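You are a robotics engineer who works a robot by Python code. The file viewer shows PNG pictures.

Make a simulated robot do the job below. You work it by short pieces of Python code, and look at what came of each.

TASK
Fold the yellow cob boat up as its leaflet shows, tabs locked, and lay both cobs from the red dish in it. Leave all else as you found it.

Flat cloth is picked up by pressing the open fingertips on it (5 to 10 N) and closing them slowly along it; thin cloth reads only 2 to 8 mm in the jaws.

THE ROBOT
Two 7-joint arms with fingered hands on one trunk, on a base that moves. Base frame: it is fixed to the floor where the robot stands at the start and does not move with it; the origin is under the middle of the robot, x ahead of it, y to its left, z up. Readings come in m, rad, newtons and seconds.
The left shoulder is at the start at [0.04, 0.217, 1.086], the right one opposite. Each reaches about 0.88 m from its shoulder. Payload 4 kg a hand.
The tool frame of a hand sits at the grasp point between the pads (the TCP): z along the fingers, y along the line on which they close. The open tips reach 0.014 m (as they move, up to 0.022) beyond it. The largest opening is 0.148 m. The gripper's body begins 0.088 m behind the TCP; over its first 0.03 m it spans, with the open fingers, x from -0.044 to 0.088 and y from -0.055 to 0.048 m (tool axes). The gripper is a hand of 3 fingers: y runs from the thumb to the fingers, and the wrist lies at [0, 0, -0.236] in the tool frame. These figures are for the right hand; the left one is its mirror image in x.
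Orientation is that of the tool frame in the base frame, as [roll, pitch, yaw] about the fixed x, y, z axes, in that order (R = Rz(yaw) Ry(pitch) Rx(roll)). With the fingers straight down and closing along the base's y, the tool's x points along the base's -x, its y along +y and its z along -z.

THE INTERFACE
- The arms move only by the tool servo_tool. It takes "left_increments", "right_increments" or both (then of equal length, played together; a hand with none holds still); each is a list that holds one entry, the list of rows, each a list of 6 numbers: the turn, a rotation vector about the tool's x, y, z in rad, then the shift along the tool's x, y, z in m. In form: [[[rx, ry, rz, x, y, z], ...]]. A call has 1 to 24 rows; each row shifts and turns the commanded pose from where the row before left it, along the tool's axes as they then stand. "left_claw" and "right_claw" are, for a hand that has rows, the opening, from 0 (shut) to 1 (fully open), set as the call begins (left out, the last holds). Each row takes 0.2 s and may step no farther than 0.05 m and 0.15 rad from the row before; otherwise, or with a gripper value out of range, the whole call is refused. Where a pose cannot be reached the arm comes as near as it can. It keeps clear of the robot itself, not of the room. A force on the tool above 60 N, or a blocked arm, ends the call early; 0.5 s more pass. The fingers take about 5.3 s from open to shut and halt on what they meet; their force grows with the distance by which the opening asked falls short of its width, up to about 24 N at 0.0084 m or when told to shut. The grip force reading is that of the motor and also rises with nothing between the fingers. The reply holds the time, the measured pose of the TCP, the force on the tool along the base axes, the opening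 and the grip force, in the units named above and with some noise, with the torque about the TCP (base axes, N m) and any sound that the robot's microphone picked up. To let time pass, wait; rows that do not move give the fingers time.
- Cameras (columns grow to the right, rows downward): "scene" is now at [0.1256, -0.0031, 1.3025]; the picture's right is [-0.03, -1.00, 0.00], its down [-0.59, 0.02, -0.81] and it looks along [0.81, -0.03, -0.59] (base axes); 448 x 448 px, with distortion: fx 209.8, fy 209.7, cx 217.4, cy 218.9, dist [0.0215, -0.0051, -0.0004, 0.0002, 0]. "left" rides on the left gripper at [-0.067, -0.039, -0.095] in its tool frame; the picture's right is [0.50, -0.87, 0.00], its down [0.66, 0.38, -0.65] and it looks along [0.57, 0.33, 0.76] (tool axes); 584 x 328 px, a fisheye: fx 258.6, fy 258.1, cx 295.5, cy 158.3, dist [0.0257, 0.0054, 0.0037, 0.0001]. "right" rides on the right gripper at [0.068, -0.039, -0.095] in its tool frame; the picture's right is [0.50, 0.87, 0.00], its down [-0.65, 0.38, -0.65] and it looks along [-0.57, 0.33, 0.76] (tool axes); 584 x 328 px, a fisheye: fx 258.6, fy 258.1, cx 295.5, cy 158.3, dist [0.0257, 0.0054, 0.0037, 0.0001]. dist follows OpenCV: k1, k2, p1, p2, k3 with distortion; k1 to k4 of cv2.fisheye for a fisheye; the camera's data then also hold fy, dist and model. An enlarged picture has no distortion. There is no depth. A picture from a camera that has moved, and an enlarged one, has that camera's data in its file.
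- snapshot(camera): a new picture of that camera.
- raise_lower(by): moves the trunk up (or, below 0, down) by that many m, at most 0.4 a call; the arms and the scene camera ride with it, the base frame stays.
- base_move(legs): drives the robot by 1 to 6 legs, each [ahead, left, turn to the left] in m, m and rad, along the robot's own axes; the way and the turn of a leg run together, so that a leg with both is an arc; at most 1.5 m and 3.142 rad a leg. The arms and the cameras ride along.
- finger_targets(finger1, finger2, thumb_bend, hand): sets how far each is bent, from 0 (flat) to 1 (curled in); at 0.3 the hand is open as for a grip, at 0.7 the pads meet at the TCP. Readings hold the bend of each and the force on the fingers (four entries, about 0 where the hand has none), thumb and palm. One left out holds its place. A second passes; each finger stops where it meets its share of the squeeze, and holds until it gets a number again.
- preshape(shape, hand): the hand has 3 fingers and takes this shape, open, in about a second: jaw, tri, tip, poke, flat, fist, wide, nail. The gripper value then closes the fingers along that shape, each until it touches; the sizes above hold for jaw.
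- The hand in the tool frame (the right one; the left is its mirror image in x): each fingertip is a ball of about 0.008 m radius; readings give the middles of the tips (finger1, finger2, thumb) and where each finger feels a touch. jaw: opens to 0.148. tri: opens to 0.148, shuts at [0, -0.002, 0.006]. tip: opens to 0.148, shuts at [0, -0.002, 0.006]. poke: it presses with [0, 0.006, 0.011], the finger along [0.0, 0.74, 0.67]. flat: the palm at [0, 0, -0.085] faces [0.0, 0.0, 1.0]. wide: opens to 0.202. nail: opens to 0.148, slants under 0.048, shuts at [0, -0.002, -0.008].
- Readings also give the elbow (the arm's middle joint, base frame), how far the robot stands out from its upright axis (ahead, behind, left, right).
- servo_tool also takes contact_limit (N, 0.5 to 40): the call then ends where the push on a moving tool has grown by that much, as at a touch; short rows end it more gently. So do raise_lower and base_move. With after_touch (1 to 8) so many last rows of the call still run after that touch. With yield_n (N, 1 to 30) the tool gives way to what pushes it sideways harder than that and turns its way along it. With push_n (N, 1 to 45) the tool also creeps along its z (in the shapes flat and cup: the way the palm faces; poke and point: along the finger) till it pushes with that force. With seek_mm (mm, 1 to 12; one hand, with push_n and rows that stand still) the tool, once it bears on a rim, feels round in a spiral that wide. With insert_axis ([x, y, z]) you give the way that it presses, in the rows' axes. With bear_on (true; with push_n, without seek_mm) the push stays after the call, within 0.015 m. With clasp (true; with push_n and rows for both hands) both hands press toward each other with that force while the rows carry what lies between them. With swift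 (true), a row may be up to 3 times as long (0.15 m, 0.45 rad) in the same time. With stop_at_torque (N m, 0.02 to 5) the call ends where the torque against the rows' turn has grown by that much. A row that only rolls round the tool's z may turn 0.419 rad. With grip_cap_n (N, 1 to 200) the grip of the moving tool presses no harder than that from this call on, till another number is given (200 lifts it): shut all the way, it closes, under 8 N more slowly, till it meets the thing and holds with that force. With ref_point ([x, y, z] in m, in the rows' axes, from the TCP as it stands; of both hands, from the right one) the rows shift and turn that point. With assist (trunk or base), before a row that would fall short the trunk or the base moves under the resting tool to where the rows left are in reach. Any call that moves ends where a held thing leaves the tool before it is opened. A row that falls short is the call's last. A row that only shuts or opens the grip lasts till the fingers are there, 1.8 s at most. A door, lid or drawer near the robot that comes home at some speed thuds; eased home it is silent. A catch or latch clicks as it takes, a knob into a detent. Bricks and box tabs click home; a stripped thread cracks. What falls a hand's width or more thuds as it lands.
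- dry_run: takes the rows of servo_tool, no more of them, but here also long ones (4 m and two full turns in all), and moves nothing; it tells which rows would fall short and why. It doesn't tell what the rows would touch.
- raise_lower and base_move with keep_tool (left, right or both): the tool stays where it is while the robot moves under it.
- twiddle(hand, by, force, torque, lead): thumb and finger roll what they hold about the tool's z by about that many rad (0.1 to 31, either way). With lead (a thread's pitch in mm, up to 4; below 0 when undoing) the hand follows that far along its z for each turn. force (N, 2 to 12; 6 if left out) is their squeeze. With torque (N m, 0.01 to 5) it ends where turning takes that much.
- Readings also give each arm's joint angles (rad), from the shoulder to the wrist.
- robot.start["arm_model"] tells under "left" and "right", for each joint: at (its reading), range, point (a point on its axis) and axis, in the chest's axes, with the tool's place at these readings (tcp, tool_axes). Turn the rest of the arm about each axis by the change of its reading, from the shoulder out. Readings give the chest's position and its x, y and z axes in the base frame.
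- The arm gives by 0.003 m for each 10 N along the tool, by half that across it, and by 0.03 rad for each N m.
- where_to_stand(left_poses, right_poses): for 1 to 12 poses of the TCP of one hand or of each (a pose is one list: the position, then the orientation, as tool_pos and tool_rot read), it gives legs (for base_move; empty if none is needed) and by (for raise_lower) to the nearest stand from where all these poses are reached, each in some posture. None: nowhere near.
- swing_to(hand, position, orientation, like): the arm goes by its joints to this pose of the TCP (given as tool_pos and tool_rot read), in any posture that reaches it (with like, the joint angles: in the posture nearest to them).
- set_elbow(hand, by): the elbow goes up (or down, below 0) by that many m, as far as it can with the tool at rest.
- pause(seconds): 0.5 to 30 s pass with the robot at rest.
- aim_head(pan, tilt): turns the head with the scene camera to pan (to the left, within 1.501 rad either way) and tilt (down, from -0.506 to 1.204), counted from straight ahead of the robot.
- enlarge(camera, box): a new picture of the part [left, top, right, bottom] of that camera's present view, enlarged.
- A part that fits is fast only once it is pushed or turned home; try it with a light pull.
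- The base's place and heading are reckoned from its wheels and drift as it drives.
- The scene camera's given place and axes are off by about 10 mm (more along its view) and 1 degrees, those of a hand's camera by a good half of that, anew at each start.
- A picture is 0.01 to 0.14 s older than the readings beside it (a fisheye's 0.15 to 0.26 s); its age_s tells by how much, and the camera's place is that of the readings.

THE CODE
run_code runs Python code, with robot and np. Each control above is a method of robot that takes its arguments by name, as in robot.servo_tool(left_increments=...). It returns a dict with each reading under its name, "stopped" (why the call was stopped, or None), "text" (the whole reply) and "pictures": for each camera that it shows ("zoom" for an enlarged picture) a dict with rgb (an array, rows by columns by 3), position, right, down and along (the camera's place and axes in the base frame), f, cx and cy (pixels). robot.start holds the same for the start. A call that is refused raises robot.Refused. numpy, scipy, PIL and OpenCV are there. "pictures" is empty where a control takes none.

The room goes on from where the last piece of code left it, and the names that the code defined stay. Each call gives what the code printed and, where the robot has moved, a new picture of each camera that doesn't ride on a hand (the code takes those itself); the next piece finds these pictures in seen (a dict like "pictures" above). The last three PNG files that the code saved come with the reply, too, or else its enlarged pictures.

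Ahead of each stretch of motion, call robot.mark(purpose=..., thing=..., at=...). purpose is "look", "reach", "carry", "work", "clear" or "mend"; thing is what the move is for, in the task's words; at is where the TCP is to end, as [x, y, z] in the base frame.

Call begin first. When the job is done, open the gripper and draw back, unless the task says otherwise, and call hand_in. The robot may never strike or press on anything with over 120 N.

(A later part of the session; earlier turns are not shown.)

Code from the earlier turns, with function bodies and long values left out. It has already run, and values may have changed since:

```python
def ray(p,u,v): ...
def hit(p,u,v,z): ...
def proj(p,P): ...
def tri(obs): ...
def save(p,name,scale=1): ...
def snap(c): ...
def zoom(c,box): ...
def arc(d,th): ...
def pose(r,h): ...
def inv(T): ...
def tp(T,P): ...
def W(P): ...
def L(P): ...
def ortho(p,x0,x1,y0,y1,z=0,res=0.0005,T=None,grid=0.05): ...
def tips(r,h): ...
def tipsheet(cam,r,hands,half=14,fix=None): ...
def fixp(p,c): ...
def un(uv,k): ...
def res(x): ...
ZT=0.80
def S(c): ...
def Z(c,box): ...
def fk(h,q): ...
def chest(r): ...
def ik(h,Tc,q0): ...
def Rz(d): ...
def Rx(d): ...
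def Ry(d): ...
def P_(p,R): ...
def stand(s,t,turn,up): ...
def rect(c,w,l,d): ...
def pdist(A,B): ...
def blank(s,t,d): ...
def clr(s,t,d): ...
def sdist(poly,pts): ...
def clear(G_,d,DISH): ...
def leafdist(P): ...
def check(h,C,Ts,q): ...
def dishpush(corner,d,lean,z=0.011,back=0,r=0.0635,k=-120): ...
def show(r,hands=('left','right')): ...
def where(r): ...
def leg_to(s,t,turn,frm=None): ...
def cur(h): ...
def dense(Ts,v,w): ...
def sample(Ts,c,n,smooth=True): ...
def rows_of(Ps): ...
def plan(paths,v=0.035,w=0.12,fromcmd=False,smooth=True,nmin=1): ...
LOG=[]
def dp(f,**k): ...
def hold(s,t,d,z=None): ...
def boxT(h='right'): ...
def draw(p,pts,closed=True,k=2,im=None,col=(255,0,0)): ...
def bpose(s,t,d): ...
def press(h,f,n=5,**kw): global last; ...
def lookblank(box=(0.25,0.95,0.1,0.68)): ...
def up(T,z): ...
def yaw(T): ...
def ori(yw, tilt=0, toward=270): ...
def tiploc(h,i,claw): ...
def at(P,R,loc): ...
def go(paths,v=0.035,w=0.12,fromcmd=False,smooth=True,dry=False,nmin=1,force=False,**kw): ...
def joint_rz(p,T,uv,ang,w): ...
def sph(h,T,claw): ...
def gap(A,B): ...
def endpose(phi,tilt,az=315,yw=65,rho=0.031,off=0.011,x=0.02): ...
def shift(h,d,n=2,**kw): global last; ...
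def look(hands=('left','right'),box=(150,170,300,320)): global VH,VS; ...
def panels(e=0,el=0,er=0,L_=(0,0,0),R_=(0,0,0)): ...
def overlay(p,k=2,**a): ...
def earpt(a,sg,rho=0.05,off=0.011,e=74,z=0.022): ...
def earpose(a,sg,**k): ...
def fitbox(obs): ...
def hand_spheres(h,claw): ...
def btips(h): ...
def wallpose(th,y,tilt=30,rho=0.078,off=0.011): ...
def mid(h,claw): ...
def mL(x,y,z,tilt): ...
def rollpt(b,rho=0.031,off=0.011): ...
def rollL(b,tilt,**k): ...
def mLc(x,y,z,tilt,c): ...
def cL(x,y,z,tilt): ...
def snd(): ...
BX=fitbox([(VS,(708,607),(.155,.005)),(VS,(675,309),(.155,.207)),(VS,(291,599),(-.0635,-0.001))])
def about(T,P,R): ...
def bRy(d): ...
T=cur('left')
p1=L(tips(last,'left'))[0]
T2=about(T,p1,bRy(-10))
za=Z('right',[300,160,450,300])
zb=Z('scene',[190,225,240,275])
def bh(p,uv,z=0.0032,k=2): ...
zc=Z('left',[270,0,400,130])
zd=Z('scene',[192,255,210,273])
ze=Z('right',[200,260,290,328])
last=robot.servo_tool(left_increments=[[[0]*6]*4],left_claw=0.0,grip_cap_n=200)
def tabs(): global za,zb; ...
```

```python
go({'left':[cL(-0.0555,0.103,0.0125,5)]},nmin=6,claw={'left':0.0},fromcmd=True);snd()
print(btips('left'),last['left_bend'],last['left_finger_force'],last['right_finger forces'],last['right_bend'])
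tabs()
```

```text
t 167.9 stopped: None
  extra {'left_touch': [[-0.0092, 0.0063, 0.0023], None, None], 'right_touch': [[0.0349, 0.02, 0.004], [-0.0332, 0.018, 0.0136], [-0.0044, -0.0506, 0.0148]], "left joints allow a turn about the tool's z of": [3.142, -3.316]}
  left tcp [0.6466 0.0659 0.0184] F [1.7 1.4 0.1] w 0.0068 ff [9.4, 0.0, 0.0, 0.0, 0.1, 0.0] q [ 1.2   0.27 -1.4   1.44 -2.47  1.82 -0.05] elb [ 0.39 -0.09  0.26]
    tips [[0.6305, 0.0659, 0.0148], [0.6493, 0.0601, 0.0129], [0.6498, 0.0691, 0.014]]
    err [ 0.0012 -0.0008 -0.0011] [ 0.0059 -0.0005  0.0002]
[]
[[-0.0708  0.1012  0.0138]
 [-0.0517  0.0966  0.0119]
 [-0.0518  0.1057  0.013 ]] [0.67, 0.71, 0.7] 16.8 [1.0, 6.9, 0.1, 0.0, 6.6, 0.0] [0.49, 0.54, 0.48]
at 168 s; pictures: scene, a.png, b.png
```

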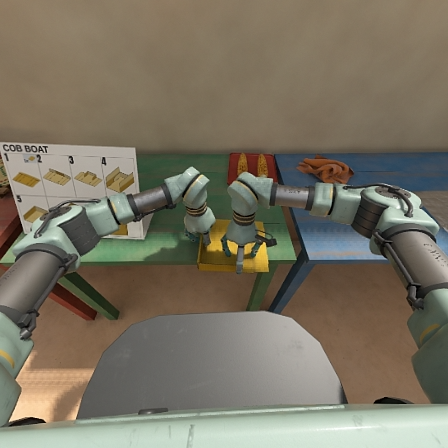

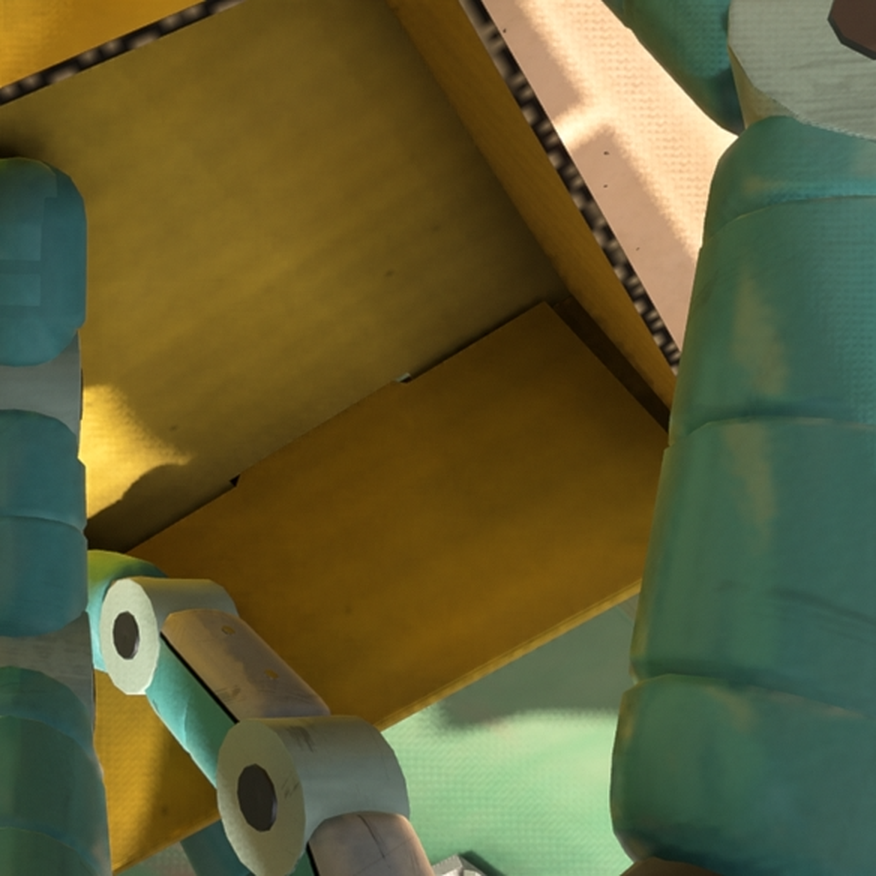

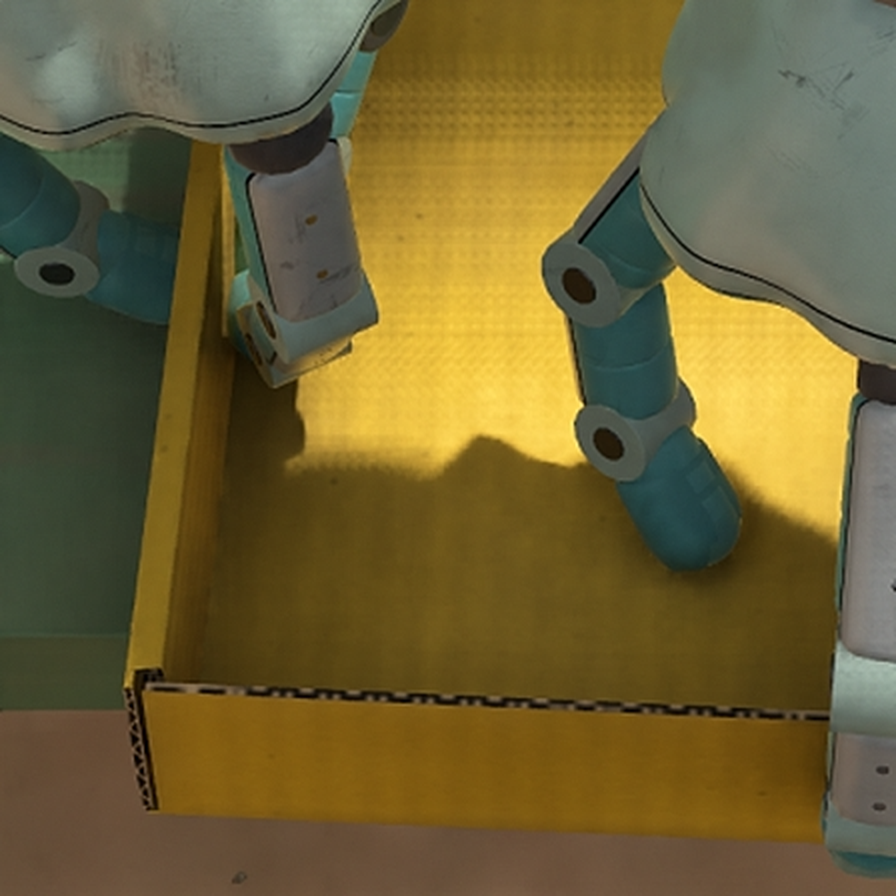

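```python
print(last['text'][-900:])
print([(r['clock'],[k for k in r if k not in robot.start and 'touch' not in k and 'allow' not in k and 'mean' not in k]) for r in LOG[-6:]])
save(Z('right',[325,215,400,270]),'a.png',1.5)
save(Z('right',[210,270,290,328]),'b.png',1.5)
save(Z('scene',[192,255,210,273]),'c.png',2)
```

```text
.042, -0.211, -1.841]
right_ft_force: [-0.2, 1.0, 12.4]
right_wrist_torque: [0.2, -0.18, 0.19]
right_grip_width: 0.0743
right_finger_force: 0.6
right_shape: jaw
right_bend: [0.49, 0.54, 0.48]
right_finger forces: [1.0, 6.9, 0.1, 0.0, 6.6, 0.0]
right_fingertips: [[0.0414, 0.0223, 0.0058], [-0.031, 0.0213, 0.0047], [-0.0001, -0.0476, 0.0056]]
right_touch: [[0.0349, 0.02, 0.004], [-0.0332, 0.018, 0.0136], [-0.0044, -0.0506, 0.0148]]
right_joint angles: [1.302, 0.424, -1.604, 1.613, -2.176, 1.817, 1.845]
right_elbow: [1.8751, -0.9607, 1.0947]
left joints allow a turn about the tool's z of: [3.142, -3.316]
trunk travel left (down, up): [-0.361, 0.145]
robot x, y, heading: [1.3825, -1.0599, 0.947]
stands out: [0.624, 0.276, 0.354, 0.403]
chest position: [1.3807, -1.055, 1.1876]
chest axes: [[0.5861, 0.8103, -0.0045], [-0.8103, 0.5861, 0.0], [0.0026, 0.0036, 1.0]]
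head pan, tilt: [-0.051, 0.85]
[(156.5, []), (158.9, []), (160.8, []), (163.4, []), (165.1, []), (167.9, [])]
at 168 s; pictures: a.png, b.png, c.png
```

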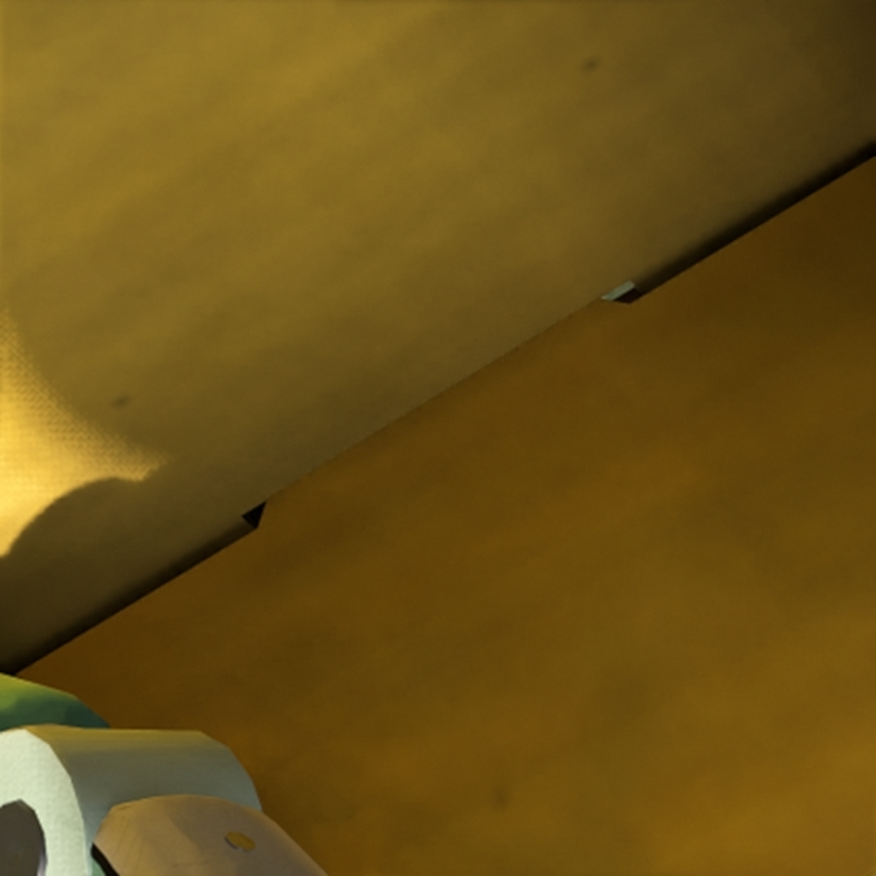

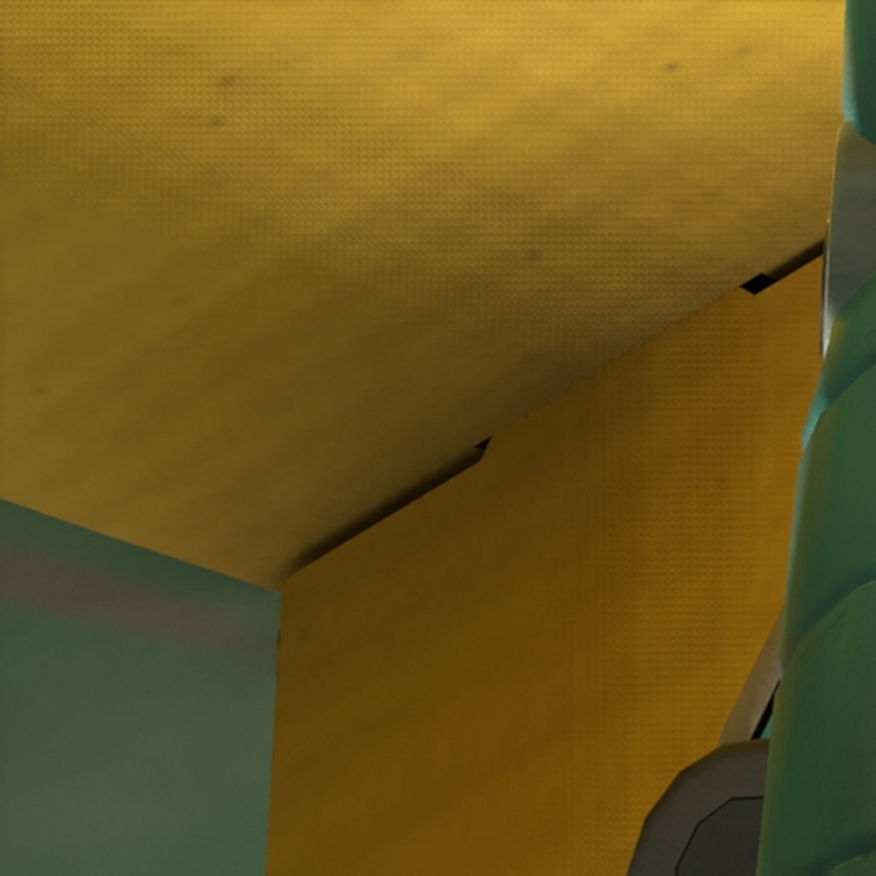

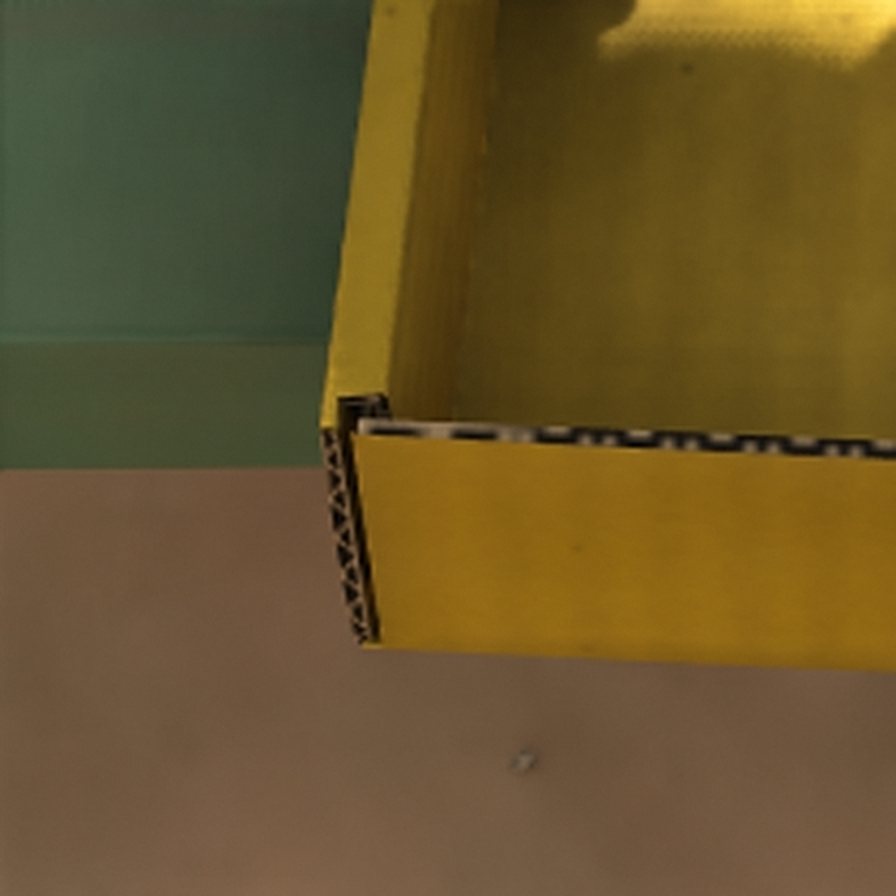

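```python
go({'left':[cL(-0.0585,0.103,0.0125,4)]},nmin=4,claw={'left':0.0},fromcmd=True);snd()
print(btips('left'),last['left_bend'],last['left_finger_force'],last['right_finger forces'],last['right_bend'])
def tabs():
    save(Z('right',[325,215,400,270]),'a.png',1.5)
    save(Z('right',[210,270,290,328]),'b.png',1.5)
    save(Z('scene',[190,225,240,275]),'c.png',2)
tabs()
```

```text
t 169.1 stopped: None
  extra {'left_touch': [[-0.0076, 0.0051, 0.0029], None, None], 'right_touch': [[0.0353, 0.0199, 0.0039], [-0.0319, 0.0189, 0.014], [-0.0045, -0.0511, 0.0141]], "left joints allow a turn about the tool's z of": [3.142, -3.316]}
  left tcp [0.6447 0.0666 0.0191] F [ 2.1 -0.5  0.2] w 0.0062 ff [12.8, 0.0, 0.1, 0.0, 0.0, 0.1] q [ 1.2   0.27 -1.41  1.44 -2.47  1.83 -0.06] elb [ 0.39 -0.09  0.27]
    tips [[0.6305, 0.0672, 0.0159], [0.6472, 0.0607, 0.0136], [0.6469, 0.0704, 0.0153]]
    err [ 0.0021 -0.0003 -0.0004] [0.0054 0.0037 0.0037]
[]
[[-0.071   0.1025  0.0149]
 [-0.0539  0.0971  0.0126]
 [-0.0547  0.1068  0.0143]] [0.68, 0.71, 0.7] 24.1 [1.1, 7.5, 0.0, 0.0, 6.1, 0.1] [0.49, 0.54, 0.48]
at 169 s; pictures: scene, a.png, b.png, c.png
```

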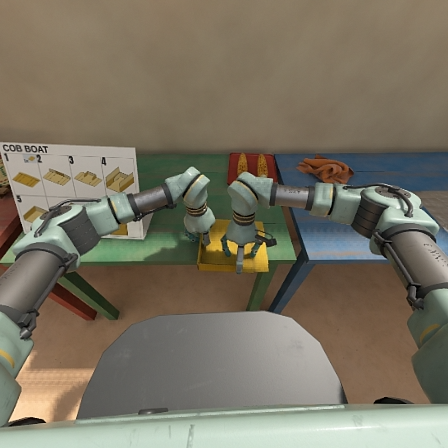

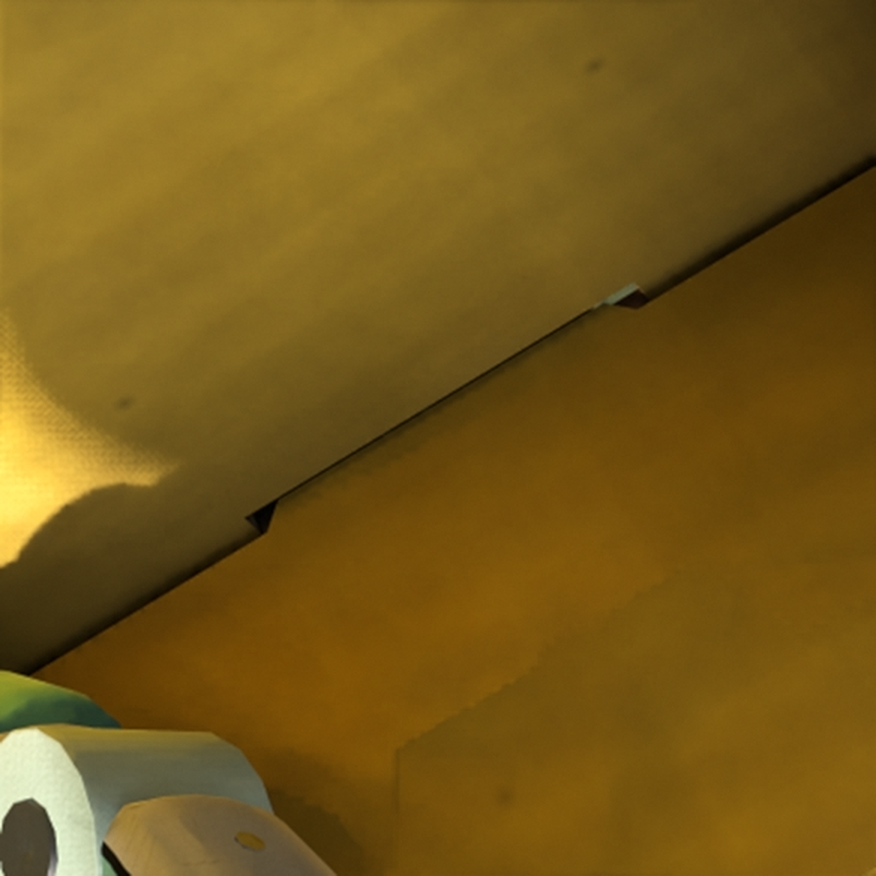

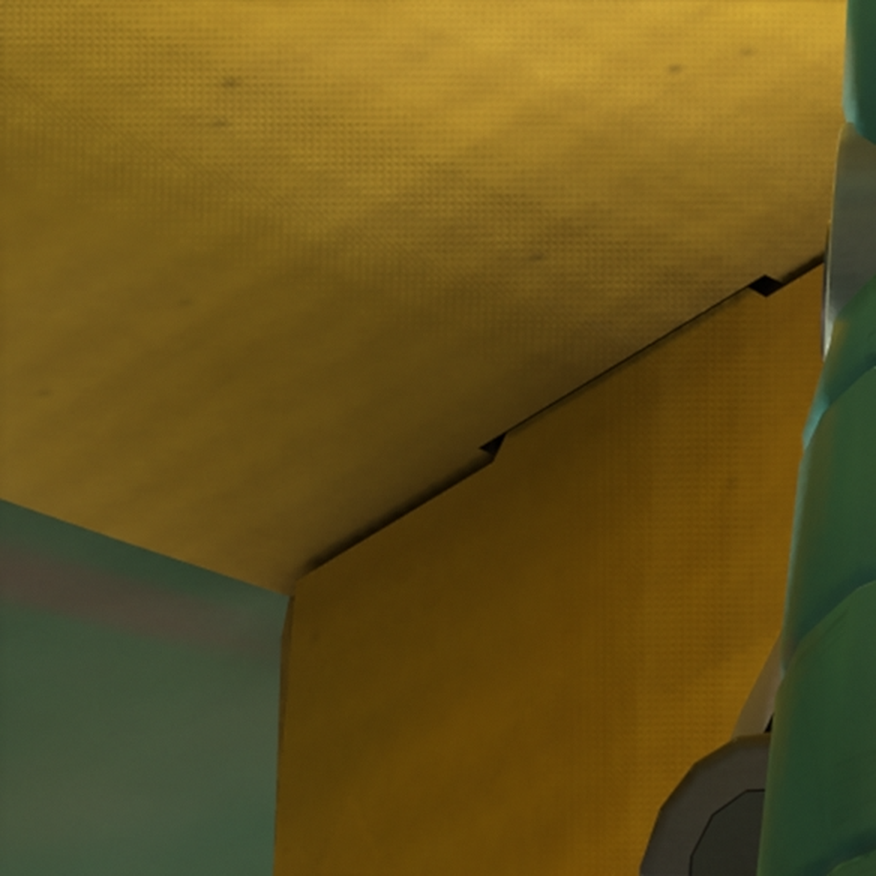

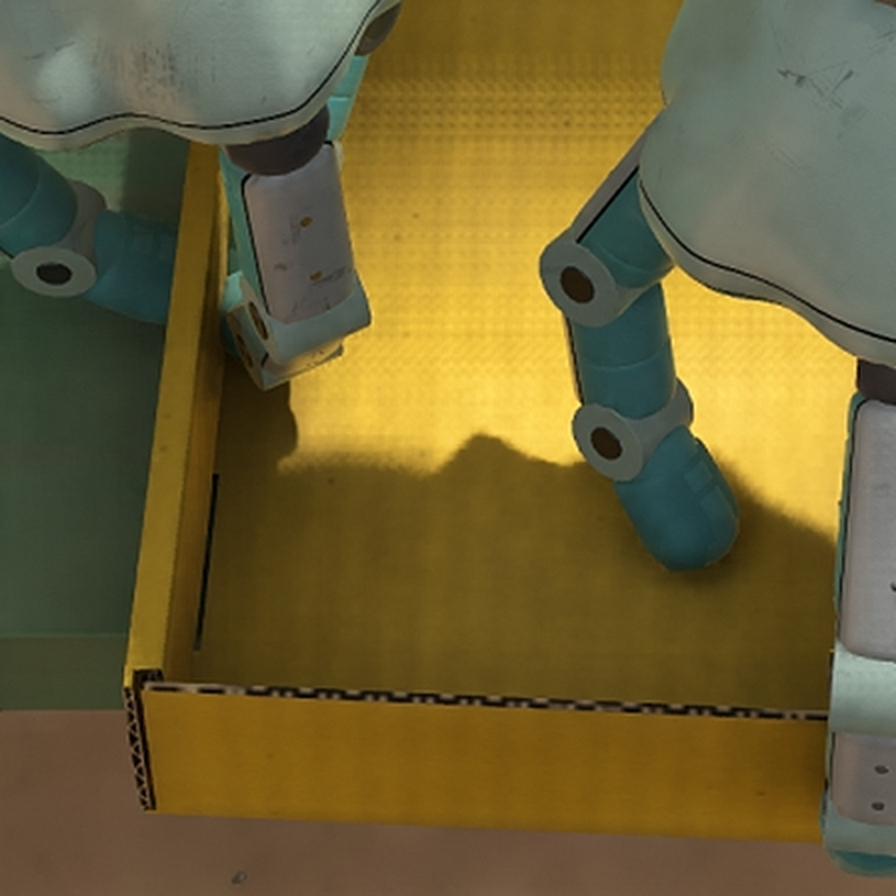

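```python
go({'left':[cL(-0.0585,0.103,0.007,-2)]},nmin=5,claw={'left':0.0},fromcmd=True);snd()
print(btips('left'),last['left_bend'],last['left_finger_force'],last['right_finger forces'],last['right_bend'])
tabs()
```

```text
t 170.4 stopped: None
  extra {'left_touch': [[-0.0084, 0.0072, 0.0025], None, None], 'right_touch': [[0.0353, 0.0202, 0.003], [-0.0336, 0.0178, 0.0134], [-0.0039, -0.0512, 0.014]], "left joints allow a turn about the tool's z of": [3.142, -3.316]}
  left tcp [0.6457 0.0666 0.0161] F [2.1 0.2 4.9] w 0.0051 ff [15.3, 0.0, 0.1, 0.0, 0.1, 0.0] q [ 1.25  0.21 -1.48  1.39 -2.5   1.88 -0.04] elb [ 0.41 -0.08  0.28]
    tips [[0.6312, 0.0672, 0.0144], [0.6466, 0.0591, 0.0105], [0.6474, 0.069, 0.0108]]
    err [ 0.0025 -0.0003  0.0021] [0.0049 0.0052 0.0007]
[]
[[-0.0702  0.1025  0.0134]
 [-0.0543  0.0955  0.0095]
 [-0.0542  0.1055  0.0098]] [0.68, 0.71, 0.7] 24.7 [0.8, 6.6, 0.0, 0.1, 6.5, 0.1] [0.49, 0.54, 0.48]
at 170 s; pictures: scene, a.png, b.png, c.png
```

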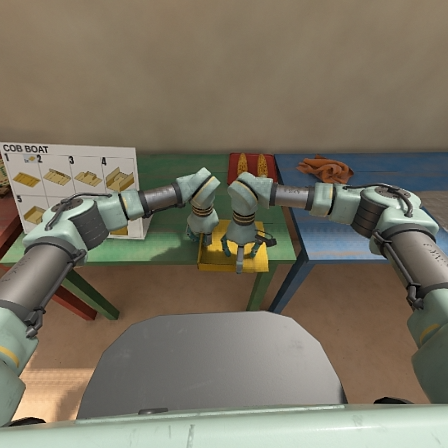

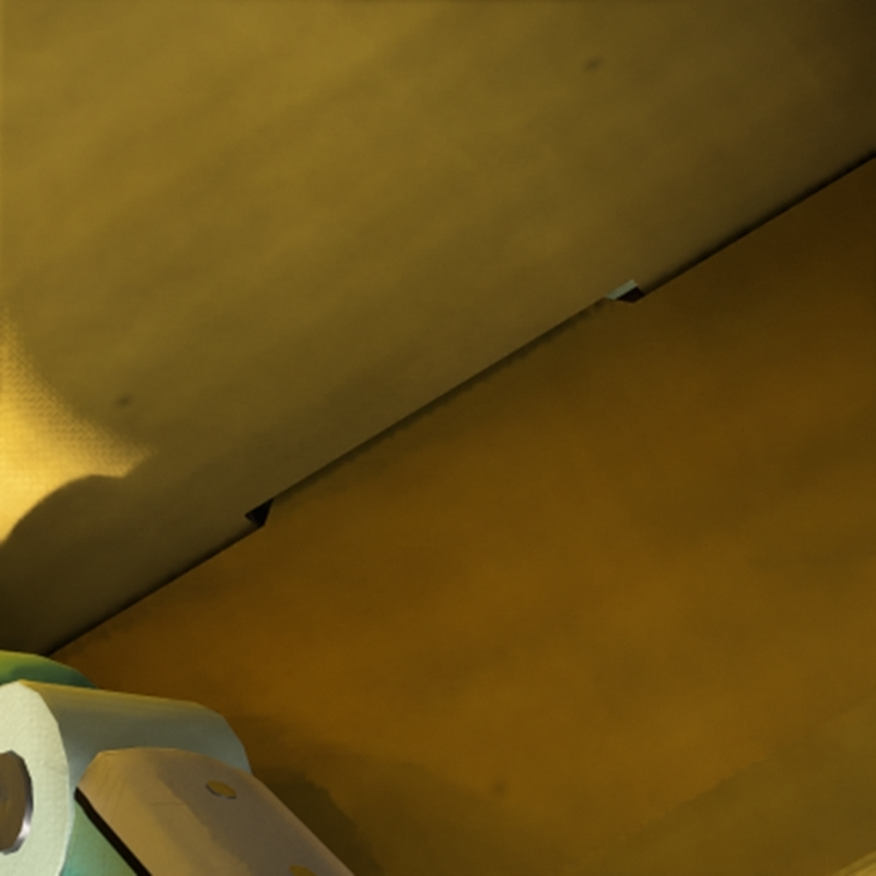

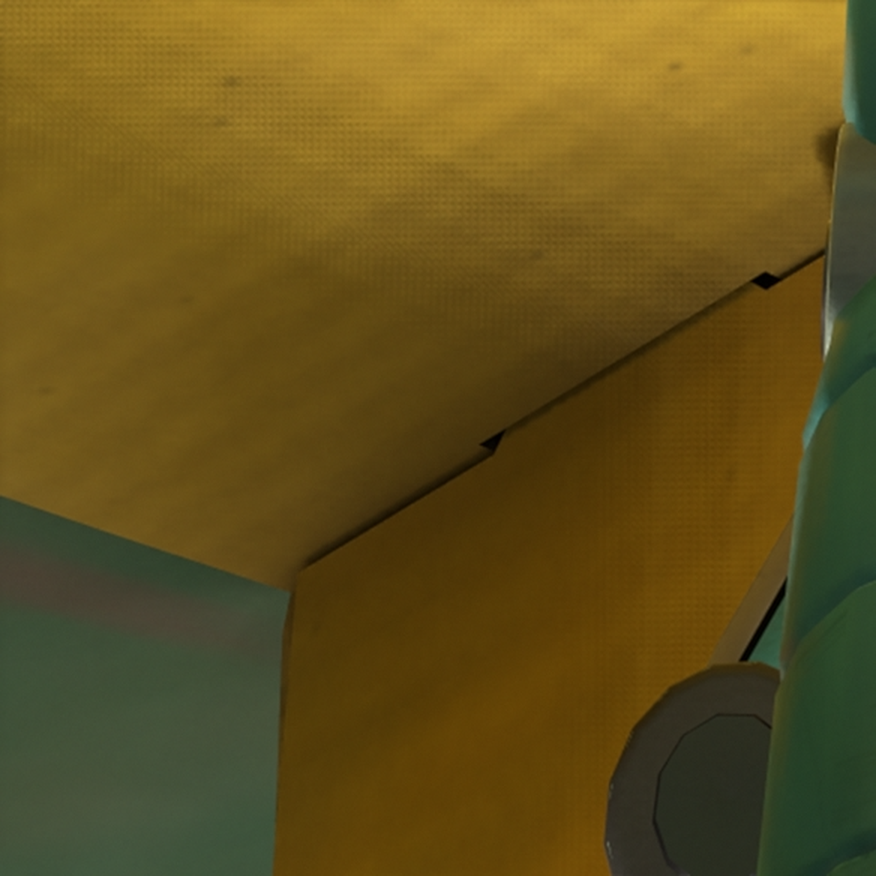

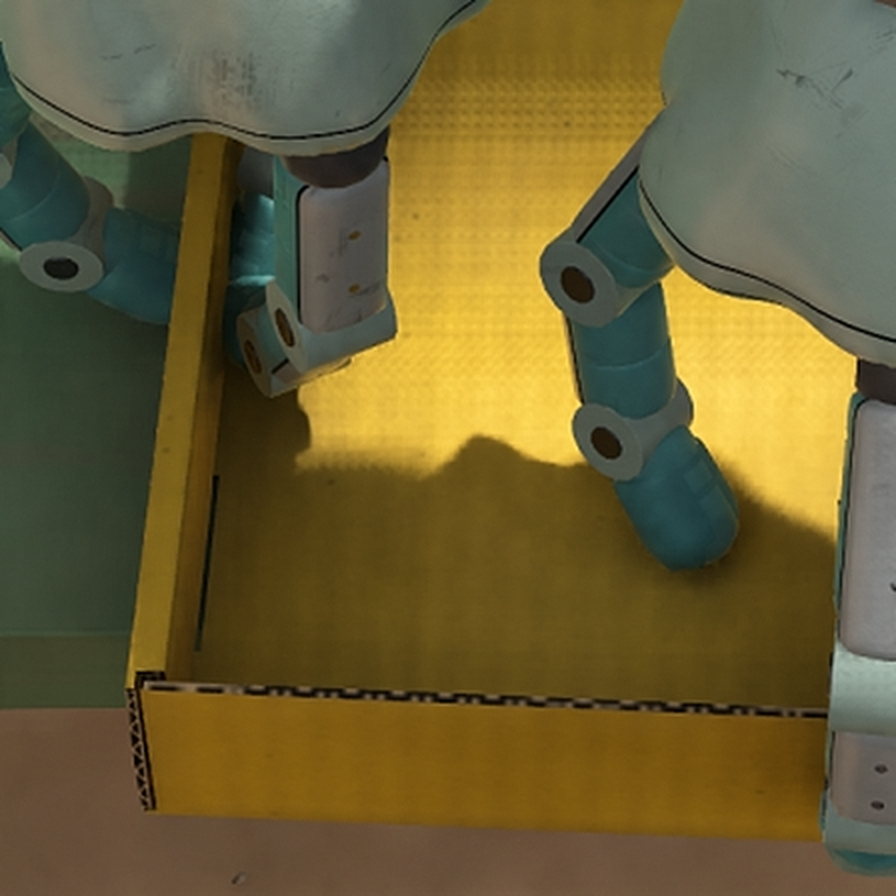

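```python
go({'left':[cL(-0.056,0.103,0.011,0)]},nmin=5,claw={'left':0.22},fromcmd=True);snd()
print(btips('left'),last['left_bend'],last['left_finger_force'],last['right_finger forces'],last['right_bend'])
tabs()
```

```text
t 172.4 stopped: None
  extra {'right_touch': [[0.0349, 0.0197, 0.0042], [-0.0328, 0.0178, 0.0145], [-0.0039, -0.0511, 0.0136]], "left joints allow a turn about the tool's z of": [3.142, -3.316]}
  left tcp [0.6463 0.0675 0.0182] F [ 0.1  0.8 -0.4] w 0.0357 ff [0.0, 0.0, 0.0, 0.0, 0.1, 0.0] q [ 1.24  0.22 -1.47  1.4  -2.49  1.87 -0.05] elb [ 0.41 -0.08  0.27]
    tips [[0.6199, 0.0695, 0.0121], [0.6582, 0.0455, 0.0133], [0.6591, 0.0877, 0.0119]]
    err [0.0009 0.0008 0.0002] [-0.0026  0.002  -0.0001]
[]
[[-0.0816  0.1041  0.0111]
 [-0.0419  0.0827  0.0123]
 [-0.0437  0.1248  0.0109]] [0.6, 0.61, 0.61] 0.0 [0.7, 7.3, 0.1, 0.0, 6.3, 0.0] [0.49, 0.54, 0.48]
at 172 s; pictures: scene, a.png, b.png, c.png
```

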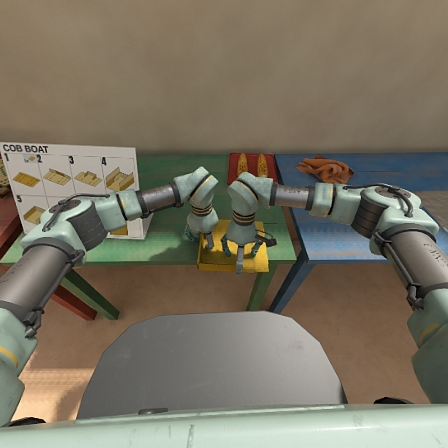

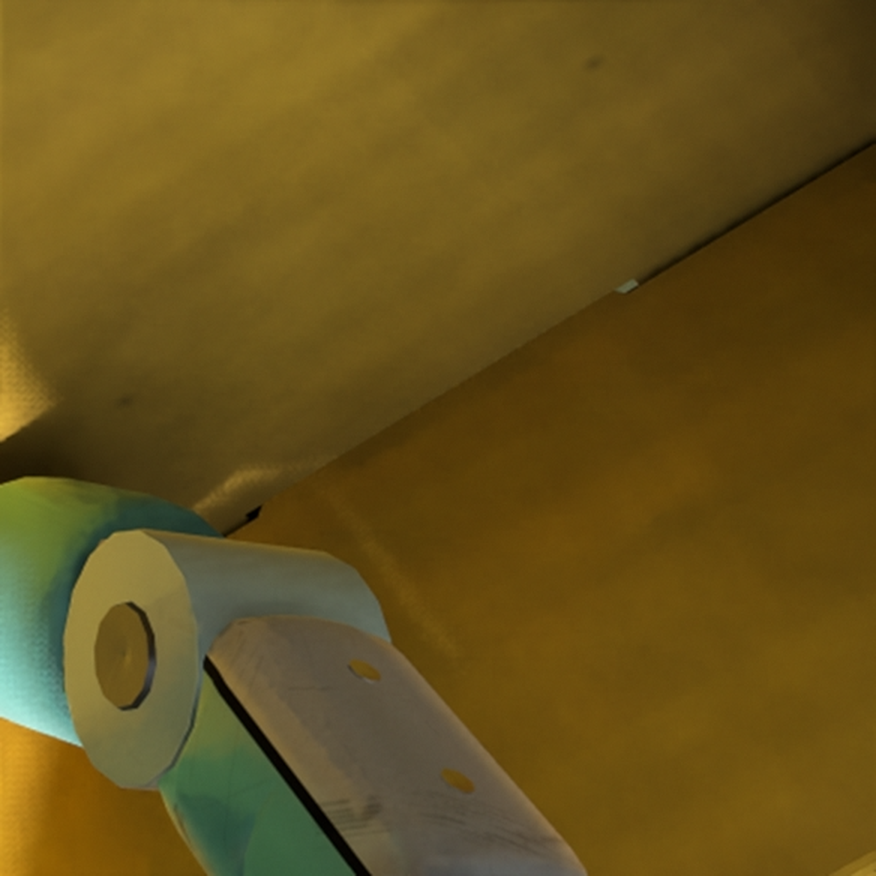

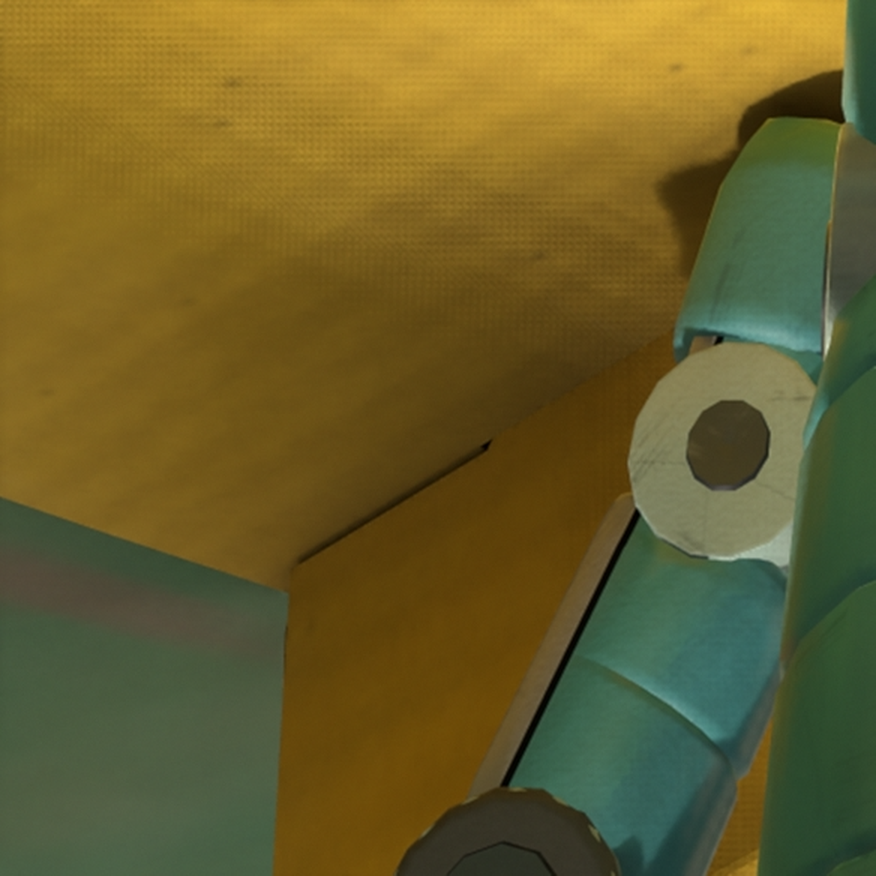

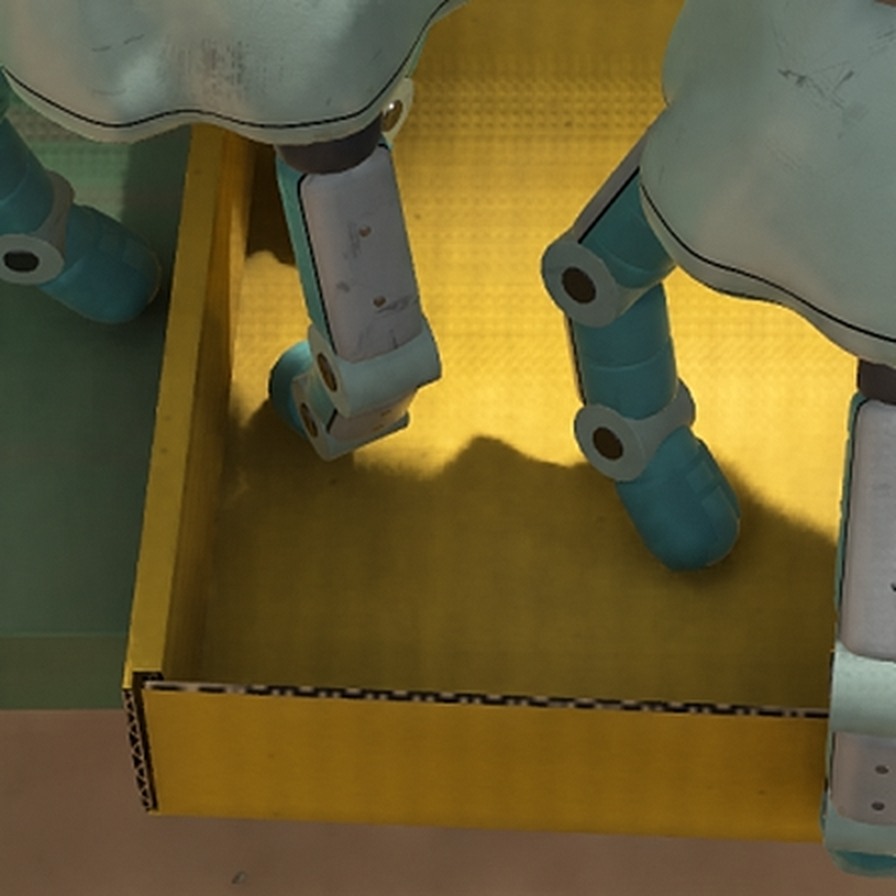

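```python
THL=cL(-0.066,0.122,0.0115,-1.5)
robot.mark(purpose='reach',thing='yellow cob boat (hold its floor)',at=W(THL[:3,3]).tolist())
go({'left':[cL(-0.058,0.107,0.017,-0.5),cL(-0.066,0.122,0.017,-1.5)]},nmin=20,claw={'left':1.0},fromcmd=True)
print(btips('left'))
go({'left':[up(THL,-0.012)]},v=0.003,contact_limit=8,fromcmd=True,quiet=True)
shift('left',[0,0,-0.004]);print(btips('left'))
look()
```

```text
t 176.9 stopped: None
  extra {'right_touch': [[0.035, 0.0203, 0.0041], [-0.0334, 0.0176, 0.0139], [-0.0039, -0.0516, 0.0145]], "left joints allow a turn about the tool's z of": [3.142, -3.316]}
  left tcp [0.638  0.0853 0.0229] F [ 0.2 -0.1 -0.6] w 0.1469 ff [0.1, 0.0, 0.1, 0.0, 0.0, 0.0] q [ 1.27  0.2  -1.48  1.32 -2.48  1.87 -0.1 ] elb [ 0.41 -0.08  0.28]
    tips [[0.5565, 0.0899, 0.019], [0.674, 0.0126, 0.0164], [0.6827, 0.1543, 0.0154]]
    err [ 0.0012 -0.001  -0.0011] [ 0.0024 -0.0013 -0.0023]
[[-0.1463  0.1205  0.018 ]
 [-0.024   0.0508  0.0154]
 [-0.0244  0.1929  0.0144]]
t 179.5 stopped: None
  extra {'left_touch': [None, [0.0727, 0.0408, 0.0121], [-0.0001, -0.0834, 0.0117]], 'right_touch': [[0.0341, 0.0192, 0.0038], [-0.0339, 0.0171, 0.0145], [-0.0052, -0.0514, 0.0138]], "left joints allow a turn about the tool's z of": [3.142, -3.316]}
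  left tcp [0.6392 0.0862 0.0138] F [-2.   0.3  8.1] w 0.1466 ff [0.1, 3.7, 0.0, 0.1, 4.2, 0.0] q [ 1.25  0.2  -1.48  1.3  -2.47  1.84 -0.1 ] elb [ 0.41 -0.08  0.28]
    tips [[0.5578, 0.0912, 0.0087], [0.6758, 0.0122, 0.008], [0.6846, 0.1548, 0.0075]]
[[-0.145   0.1218  0.0077]
 [-0.0222  0.0505  0.007 ]
 [-0.0226  0.1934  0.0065]]
at 180 s; pictures: scene, a.png, b.png, c.png
```

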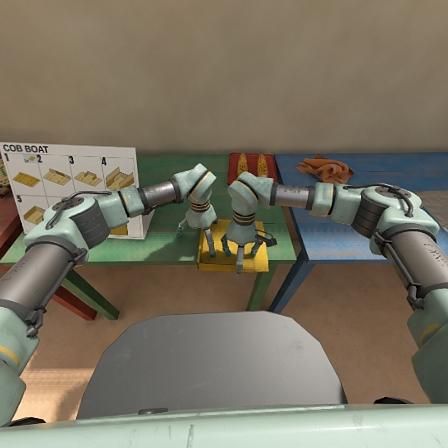

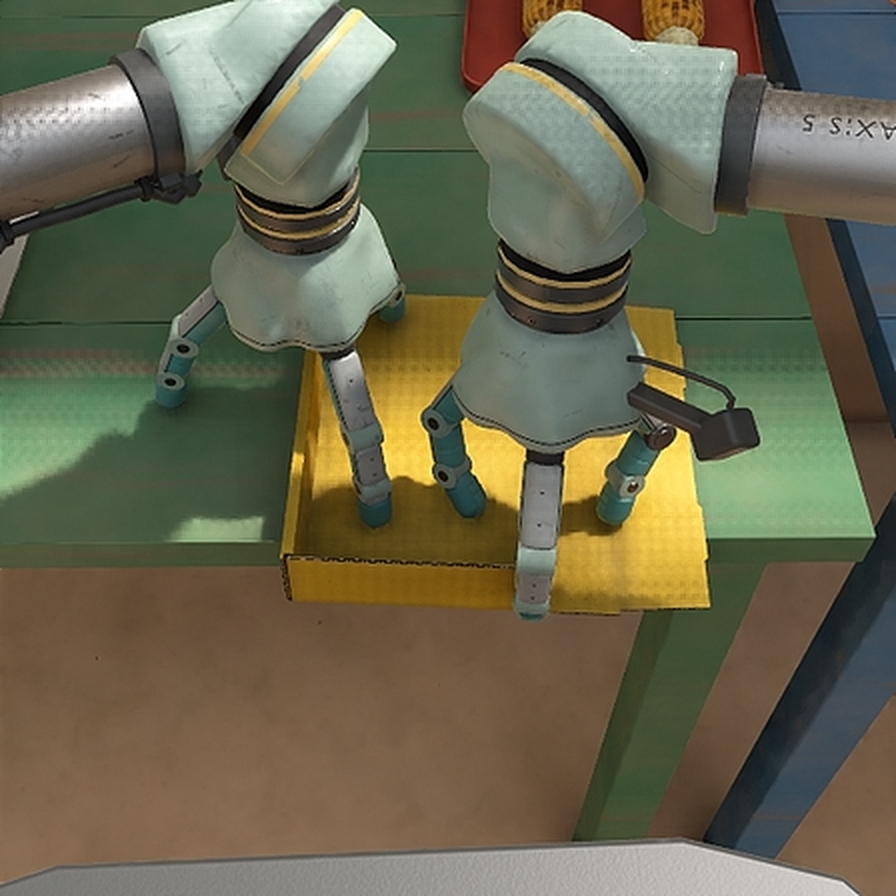

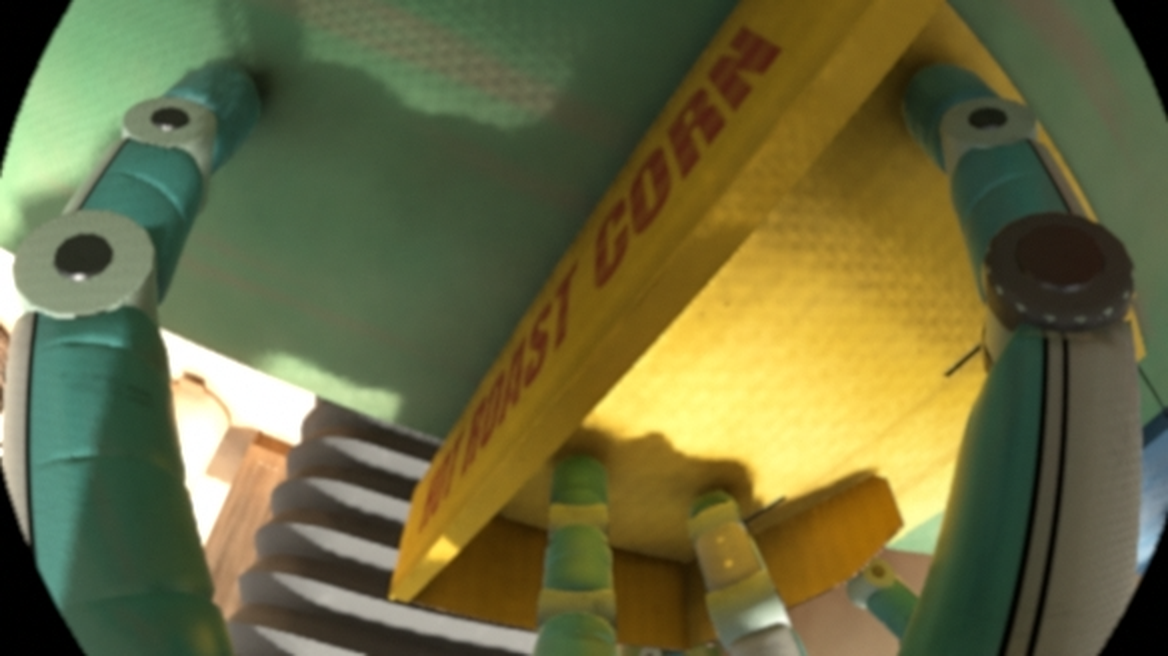

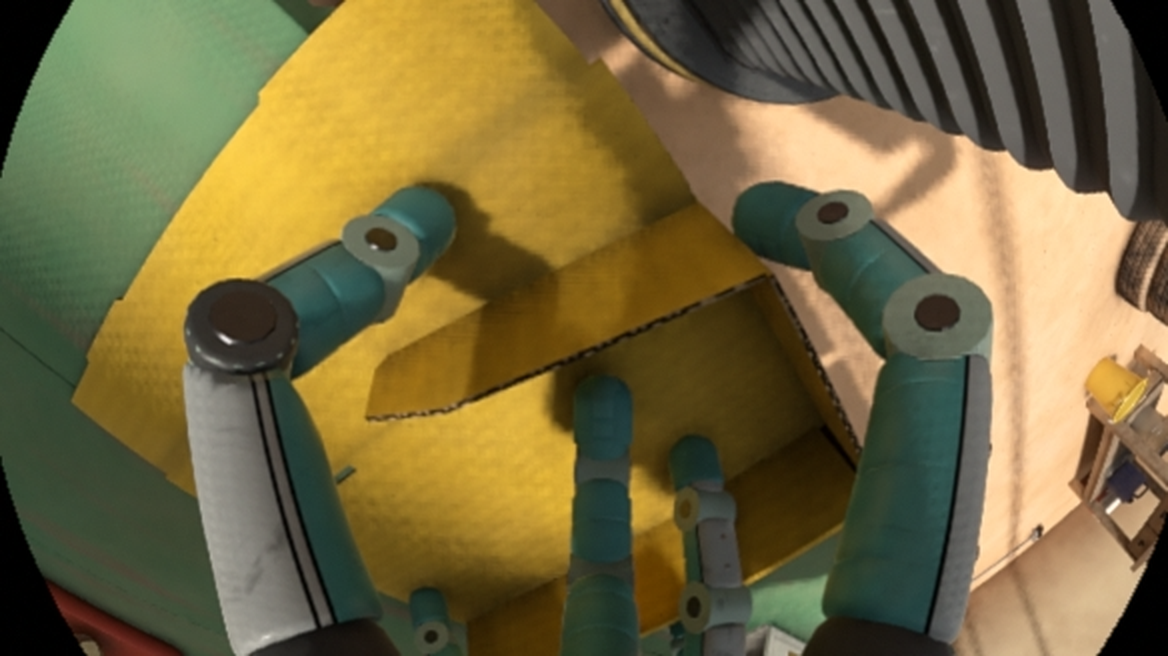

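```python
go({'left':[about(cur('left'),L(tips(last,'left'))[0],bRy(1.7))]},nmin=2)
hr=tiploc('right',2,0.5)
def wallR(th,y,tilt=30,rho=0.076,off=0.011):
    f=np.radians(th);return BX@at([0.0635+rho*np.cos(f)+off*np.sin(f),y,0.001+rho*np.sin(f)-off*np.cos(f)],ori(0,tilt,0),hr)
T=cur('right');T0_=T.copy();T0_[:3,3]+=[0,-0.004,0.02]
robot.mark(purpose='reach',thing='yellow cob boat (right side wall)',at=W((BX@at([0.170,0.023,-0.012],ori(0,30,0),hr))[:3,3]).tolist())
T1_=T.copy();T1_[:3,3]+=[0.004,-0.004,0.058]
go({'right':[T0_,T1_]},v=0.015,claw={'right':0.52})
app=[BX@at([0.165,0.04,0.05],ori(8,20,10),hr),BX@at([0.18,0.025,0.018],ori(0,29,0),hr),BX@at([0.171,0.023,-0.012],ori(0,30,0),hr)]
lift=[wallR(0,0.023),wallR(11,0.024,18),wallR(22,0.025,8),wallR(33,0.026,2),wallR(50,0.045,12),wallR(70,0.075,24),wallR(94,0.10,30)]
SL=sph('left',cur('left'),1)
print([gap(SL,sph('right',T,.5)) for T in app+lift])
Ps=go({'right':app+lift},dry=True,v=0.018)
go({'right':app},v=0.018,claw={'right':0.5})
print(btips('right'),last['left_finger forces'],last['left_ft_force'])
look()
save(overlay(VS,e=88,er=78,el=89,L_=(90,90,90)),'a.png')
```

```text
t 180.5 stopped: None
  extra {'left_touch': [None, [0.0746, 0.0403, 0.012], [0.0037, -0.0853, 0.0122]], 'right_touch': [None, [-0.0445, 0.0205, 0.0139], None], "left joints allow a turn about the tool's z of": [3.142, -3.316]}
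  left tcp [0.6396 0.0865 0.0147] F [-2.6 -1.1 13.1] w 0.1473 ff [0.0, 6.1, 0.0, 0.0, 6.6, 0.1] q [ 1.26  0.19 -1.49  1.29 -2.48  1.85 -0.1 ] elb [ 0.42 -0.08  0.28]
    tips [[0.558, 0.0916, 0.0112], [0.6759, 0.0124, 0.007], [0.6848, 0.155, 0.008]]
    err [0.0002 0.0003 0.0033] [0.0099 0.0047 0.0007]
t 181.9 stopped: None
  extra {'left_touch': [None, [0.0776, 0.041, 0.0113], [0.0027, -0.0857, 0.012]], "right joints allow a turn about the tool's z of": [1.571, -4.887]}
  right tcp [ 0.7634 -0.0105  0.0779] F [-0.1  0.6  1. ] w 0.0767 ff [0.1, 0.1, 0.0, 0.0, 0.0, 0.0] q [ 1.4   0.45 -1.57  1.69 -2.12  1.9   1.85] elb [ 1.02 -0.07  0.33]
    tips [[0.7569, -0.0574, 0.083], [0.7274, 0.0166, 0.0663], [0.8062, 0.0039, 0.0683]]
    err [-0.0006 -0.0014 -0.0028] [ 0.0002  0.0031 -0.0007]
[(np.float64(0.1054), (15, 23)), (np.float64(0.1263), (18, 23)), (np.float64(0.1147), (22, 23)), (np.float64(0.0836), (21, 23)), (np.float64(0.0788), (21, 23)), (np.float64(0.0575), (38, 38)), (np.float64(0.0322), (38, 38)), (np.float64(0.054), (38, 38)), (np.float64(0.0434), (36, 19)), (np.float64(0.0173), (36, 22))]
20 rows; every row is in reach
t 184.9 stopped: None
  extra {'left_touch': [None, [0.0759, 0.0413, 0.0121], [0.002, -0.0854, 0.0124]], "right joints allow a turn about the tool's z of": [1.396, -5.411]}
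  right tcp [ 0.8311 -0.0232  0.0169] F [ 0.4 -0.3 -0.2] w 0.0739 ff [0.1, 0.0, 0.1, 0.0, 0.1, 0.0] q [ 0.88  0.92 -1.2   1.97 -2.11  1.3   2.22] elb [ 1.17 -0.21  0.24]
    tips [[0.8067, -0.06, 0.0231], [0.8112, 0.017, 0.0225], [0.8678, -0.0262, -0.0102]]
    err [0.0002 0.0022 0.0002] [0.006  0.0006 0.0069]
[[ 0.1131 -0.0131  0.0221]
 [ 0.1127  0.064   0.0215]
 [ 0.1719  0.0245 -0.0112]] [0.0, 6.7, 0.0, 0.0, 6.7, 0.1] [0.1, 0.4, 13.5]
at 185 s; pictures: scene, b.png, c.png, a.png
```

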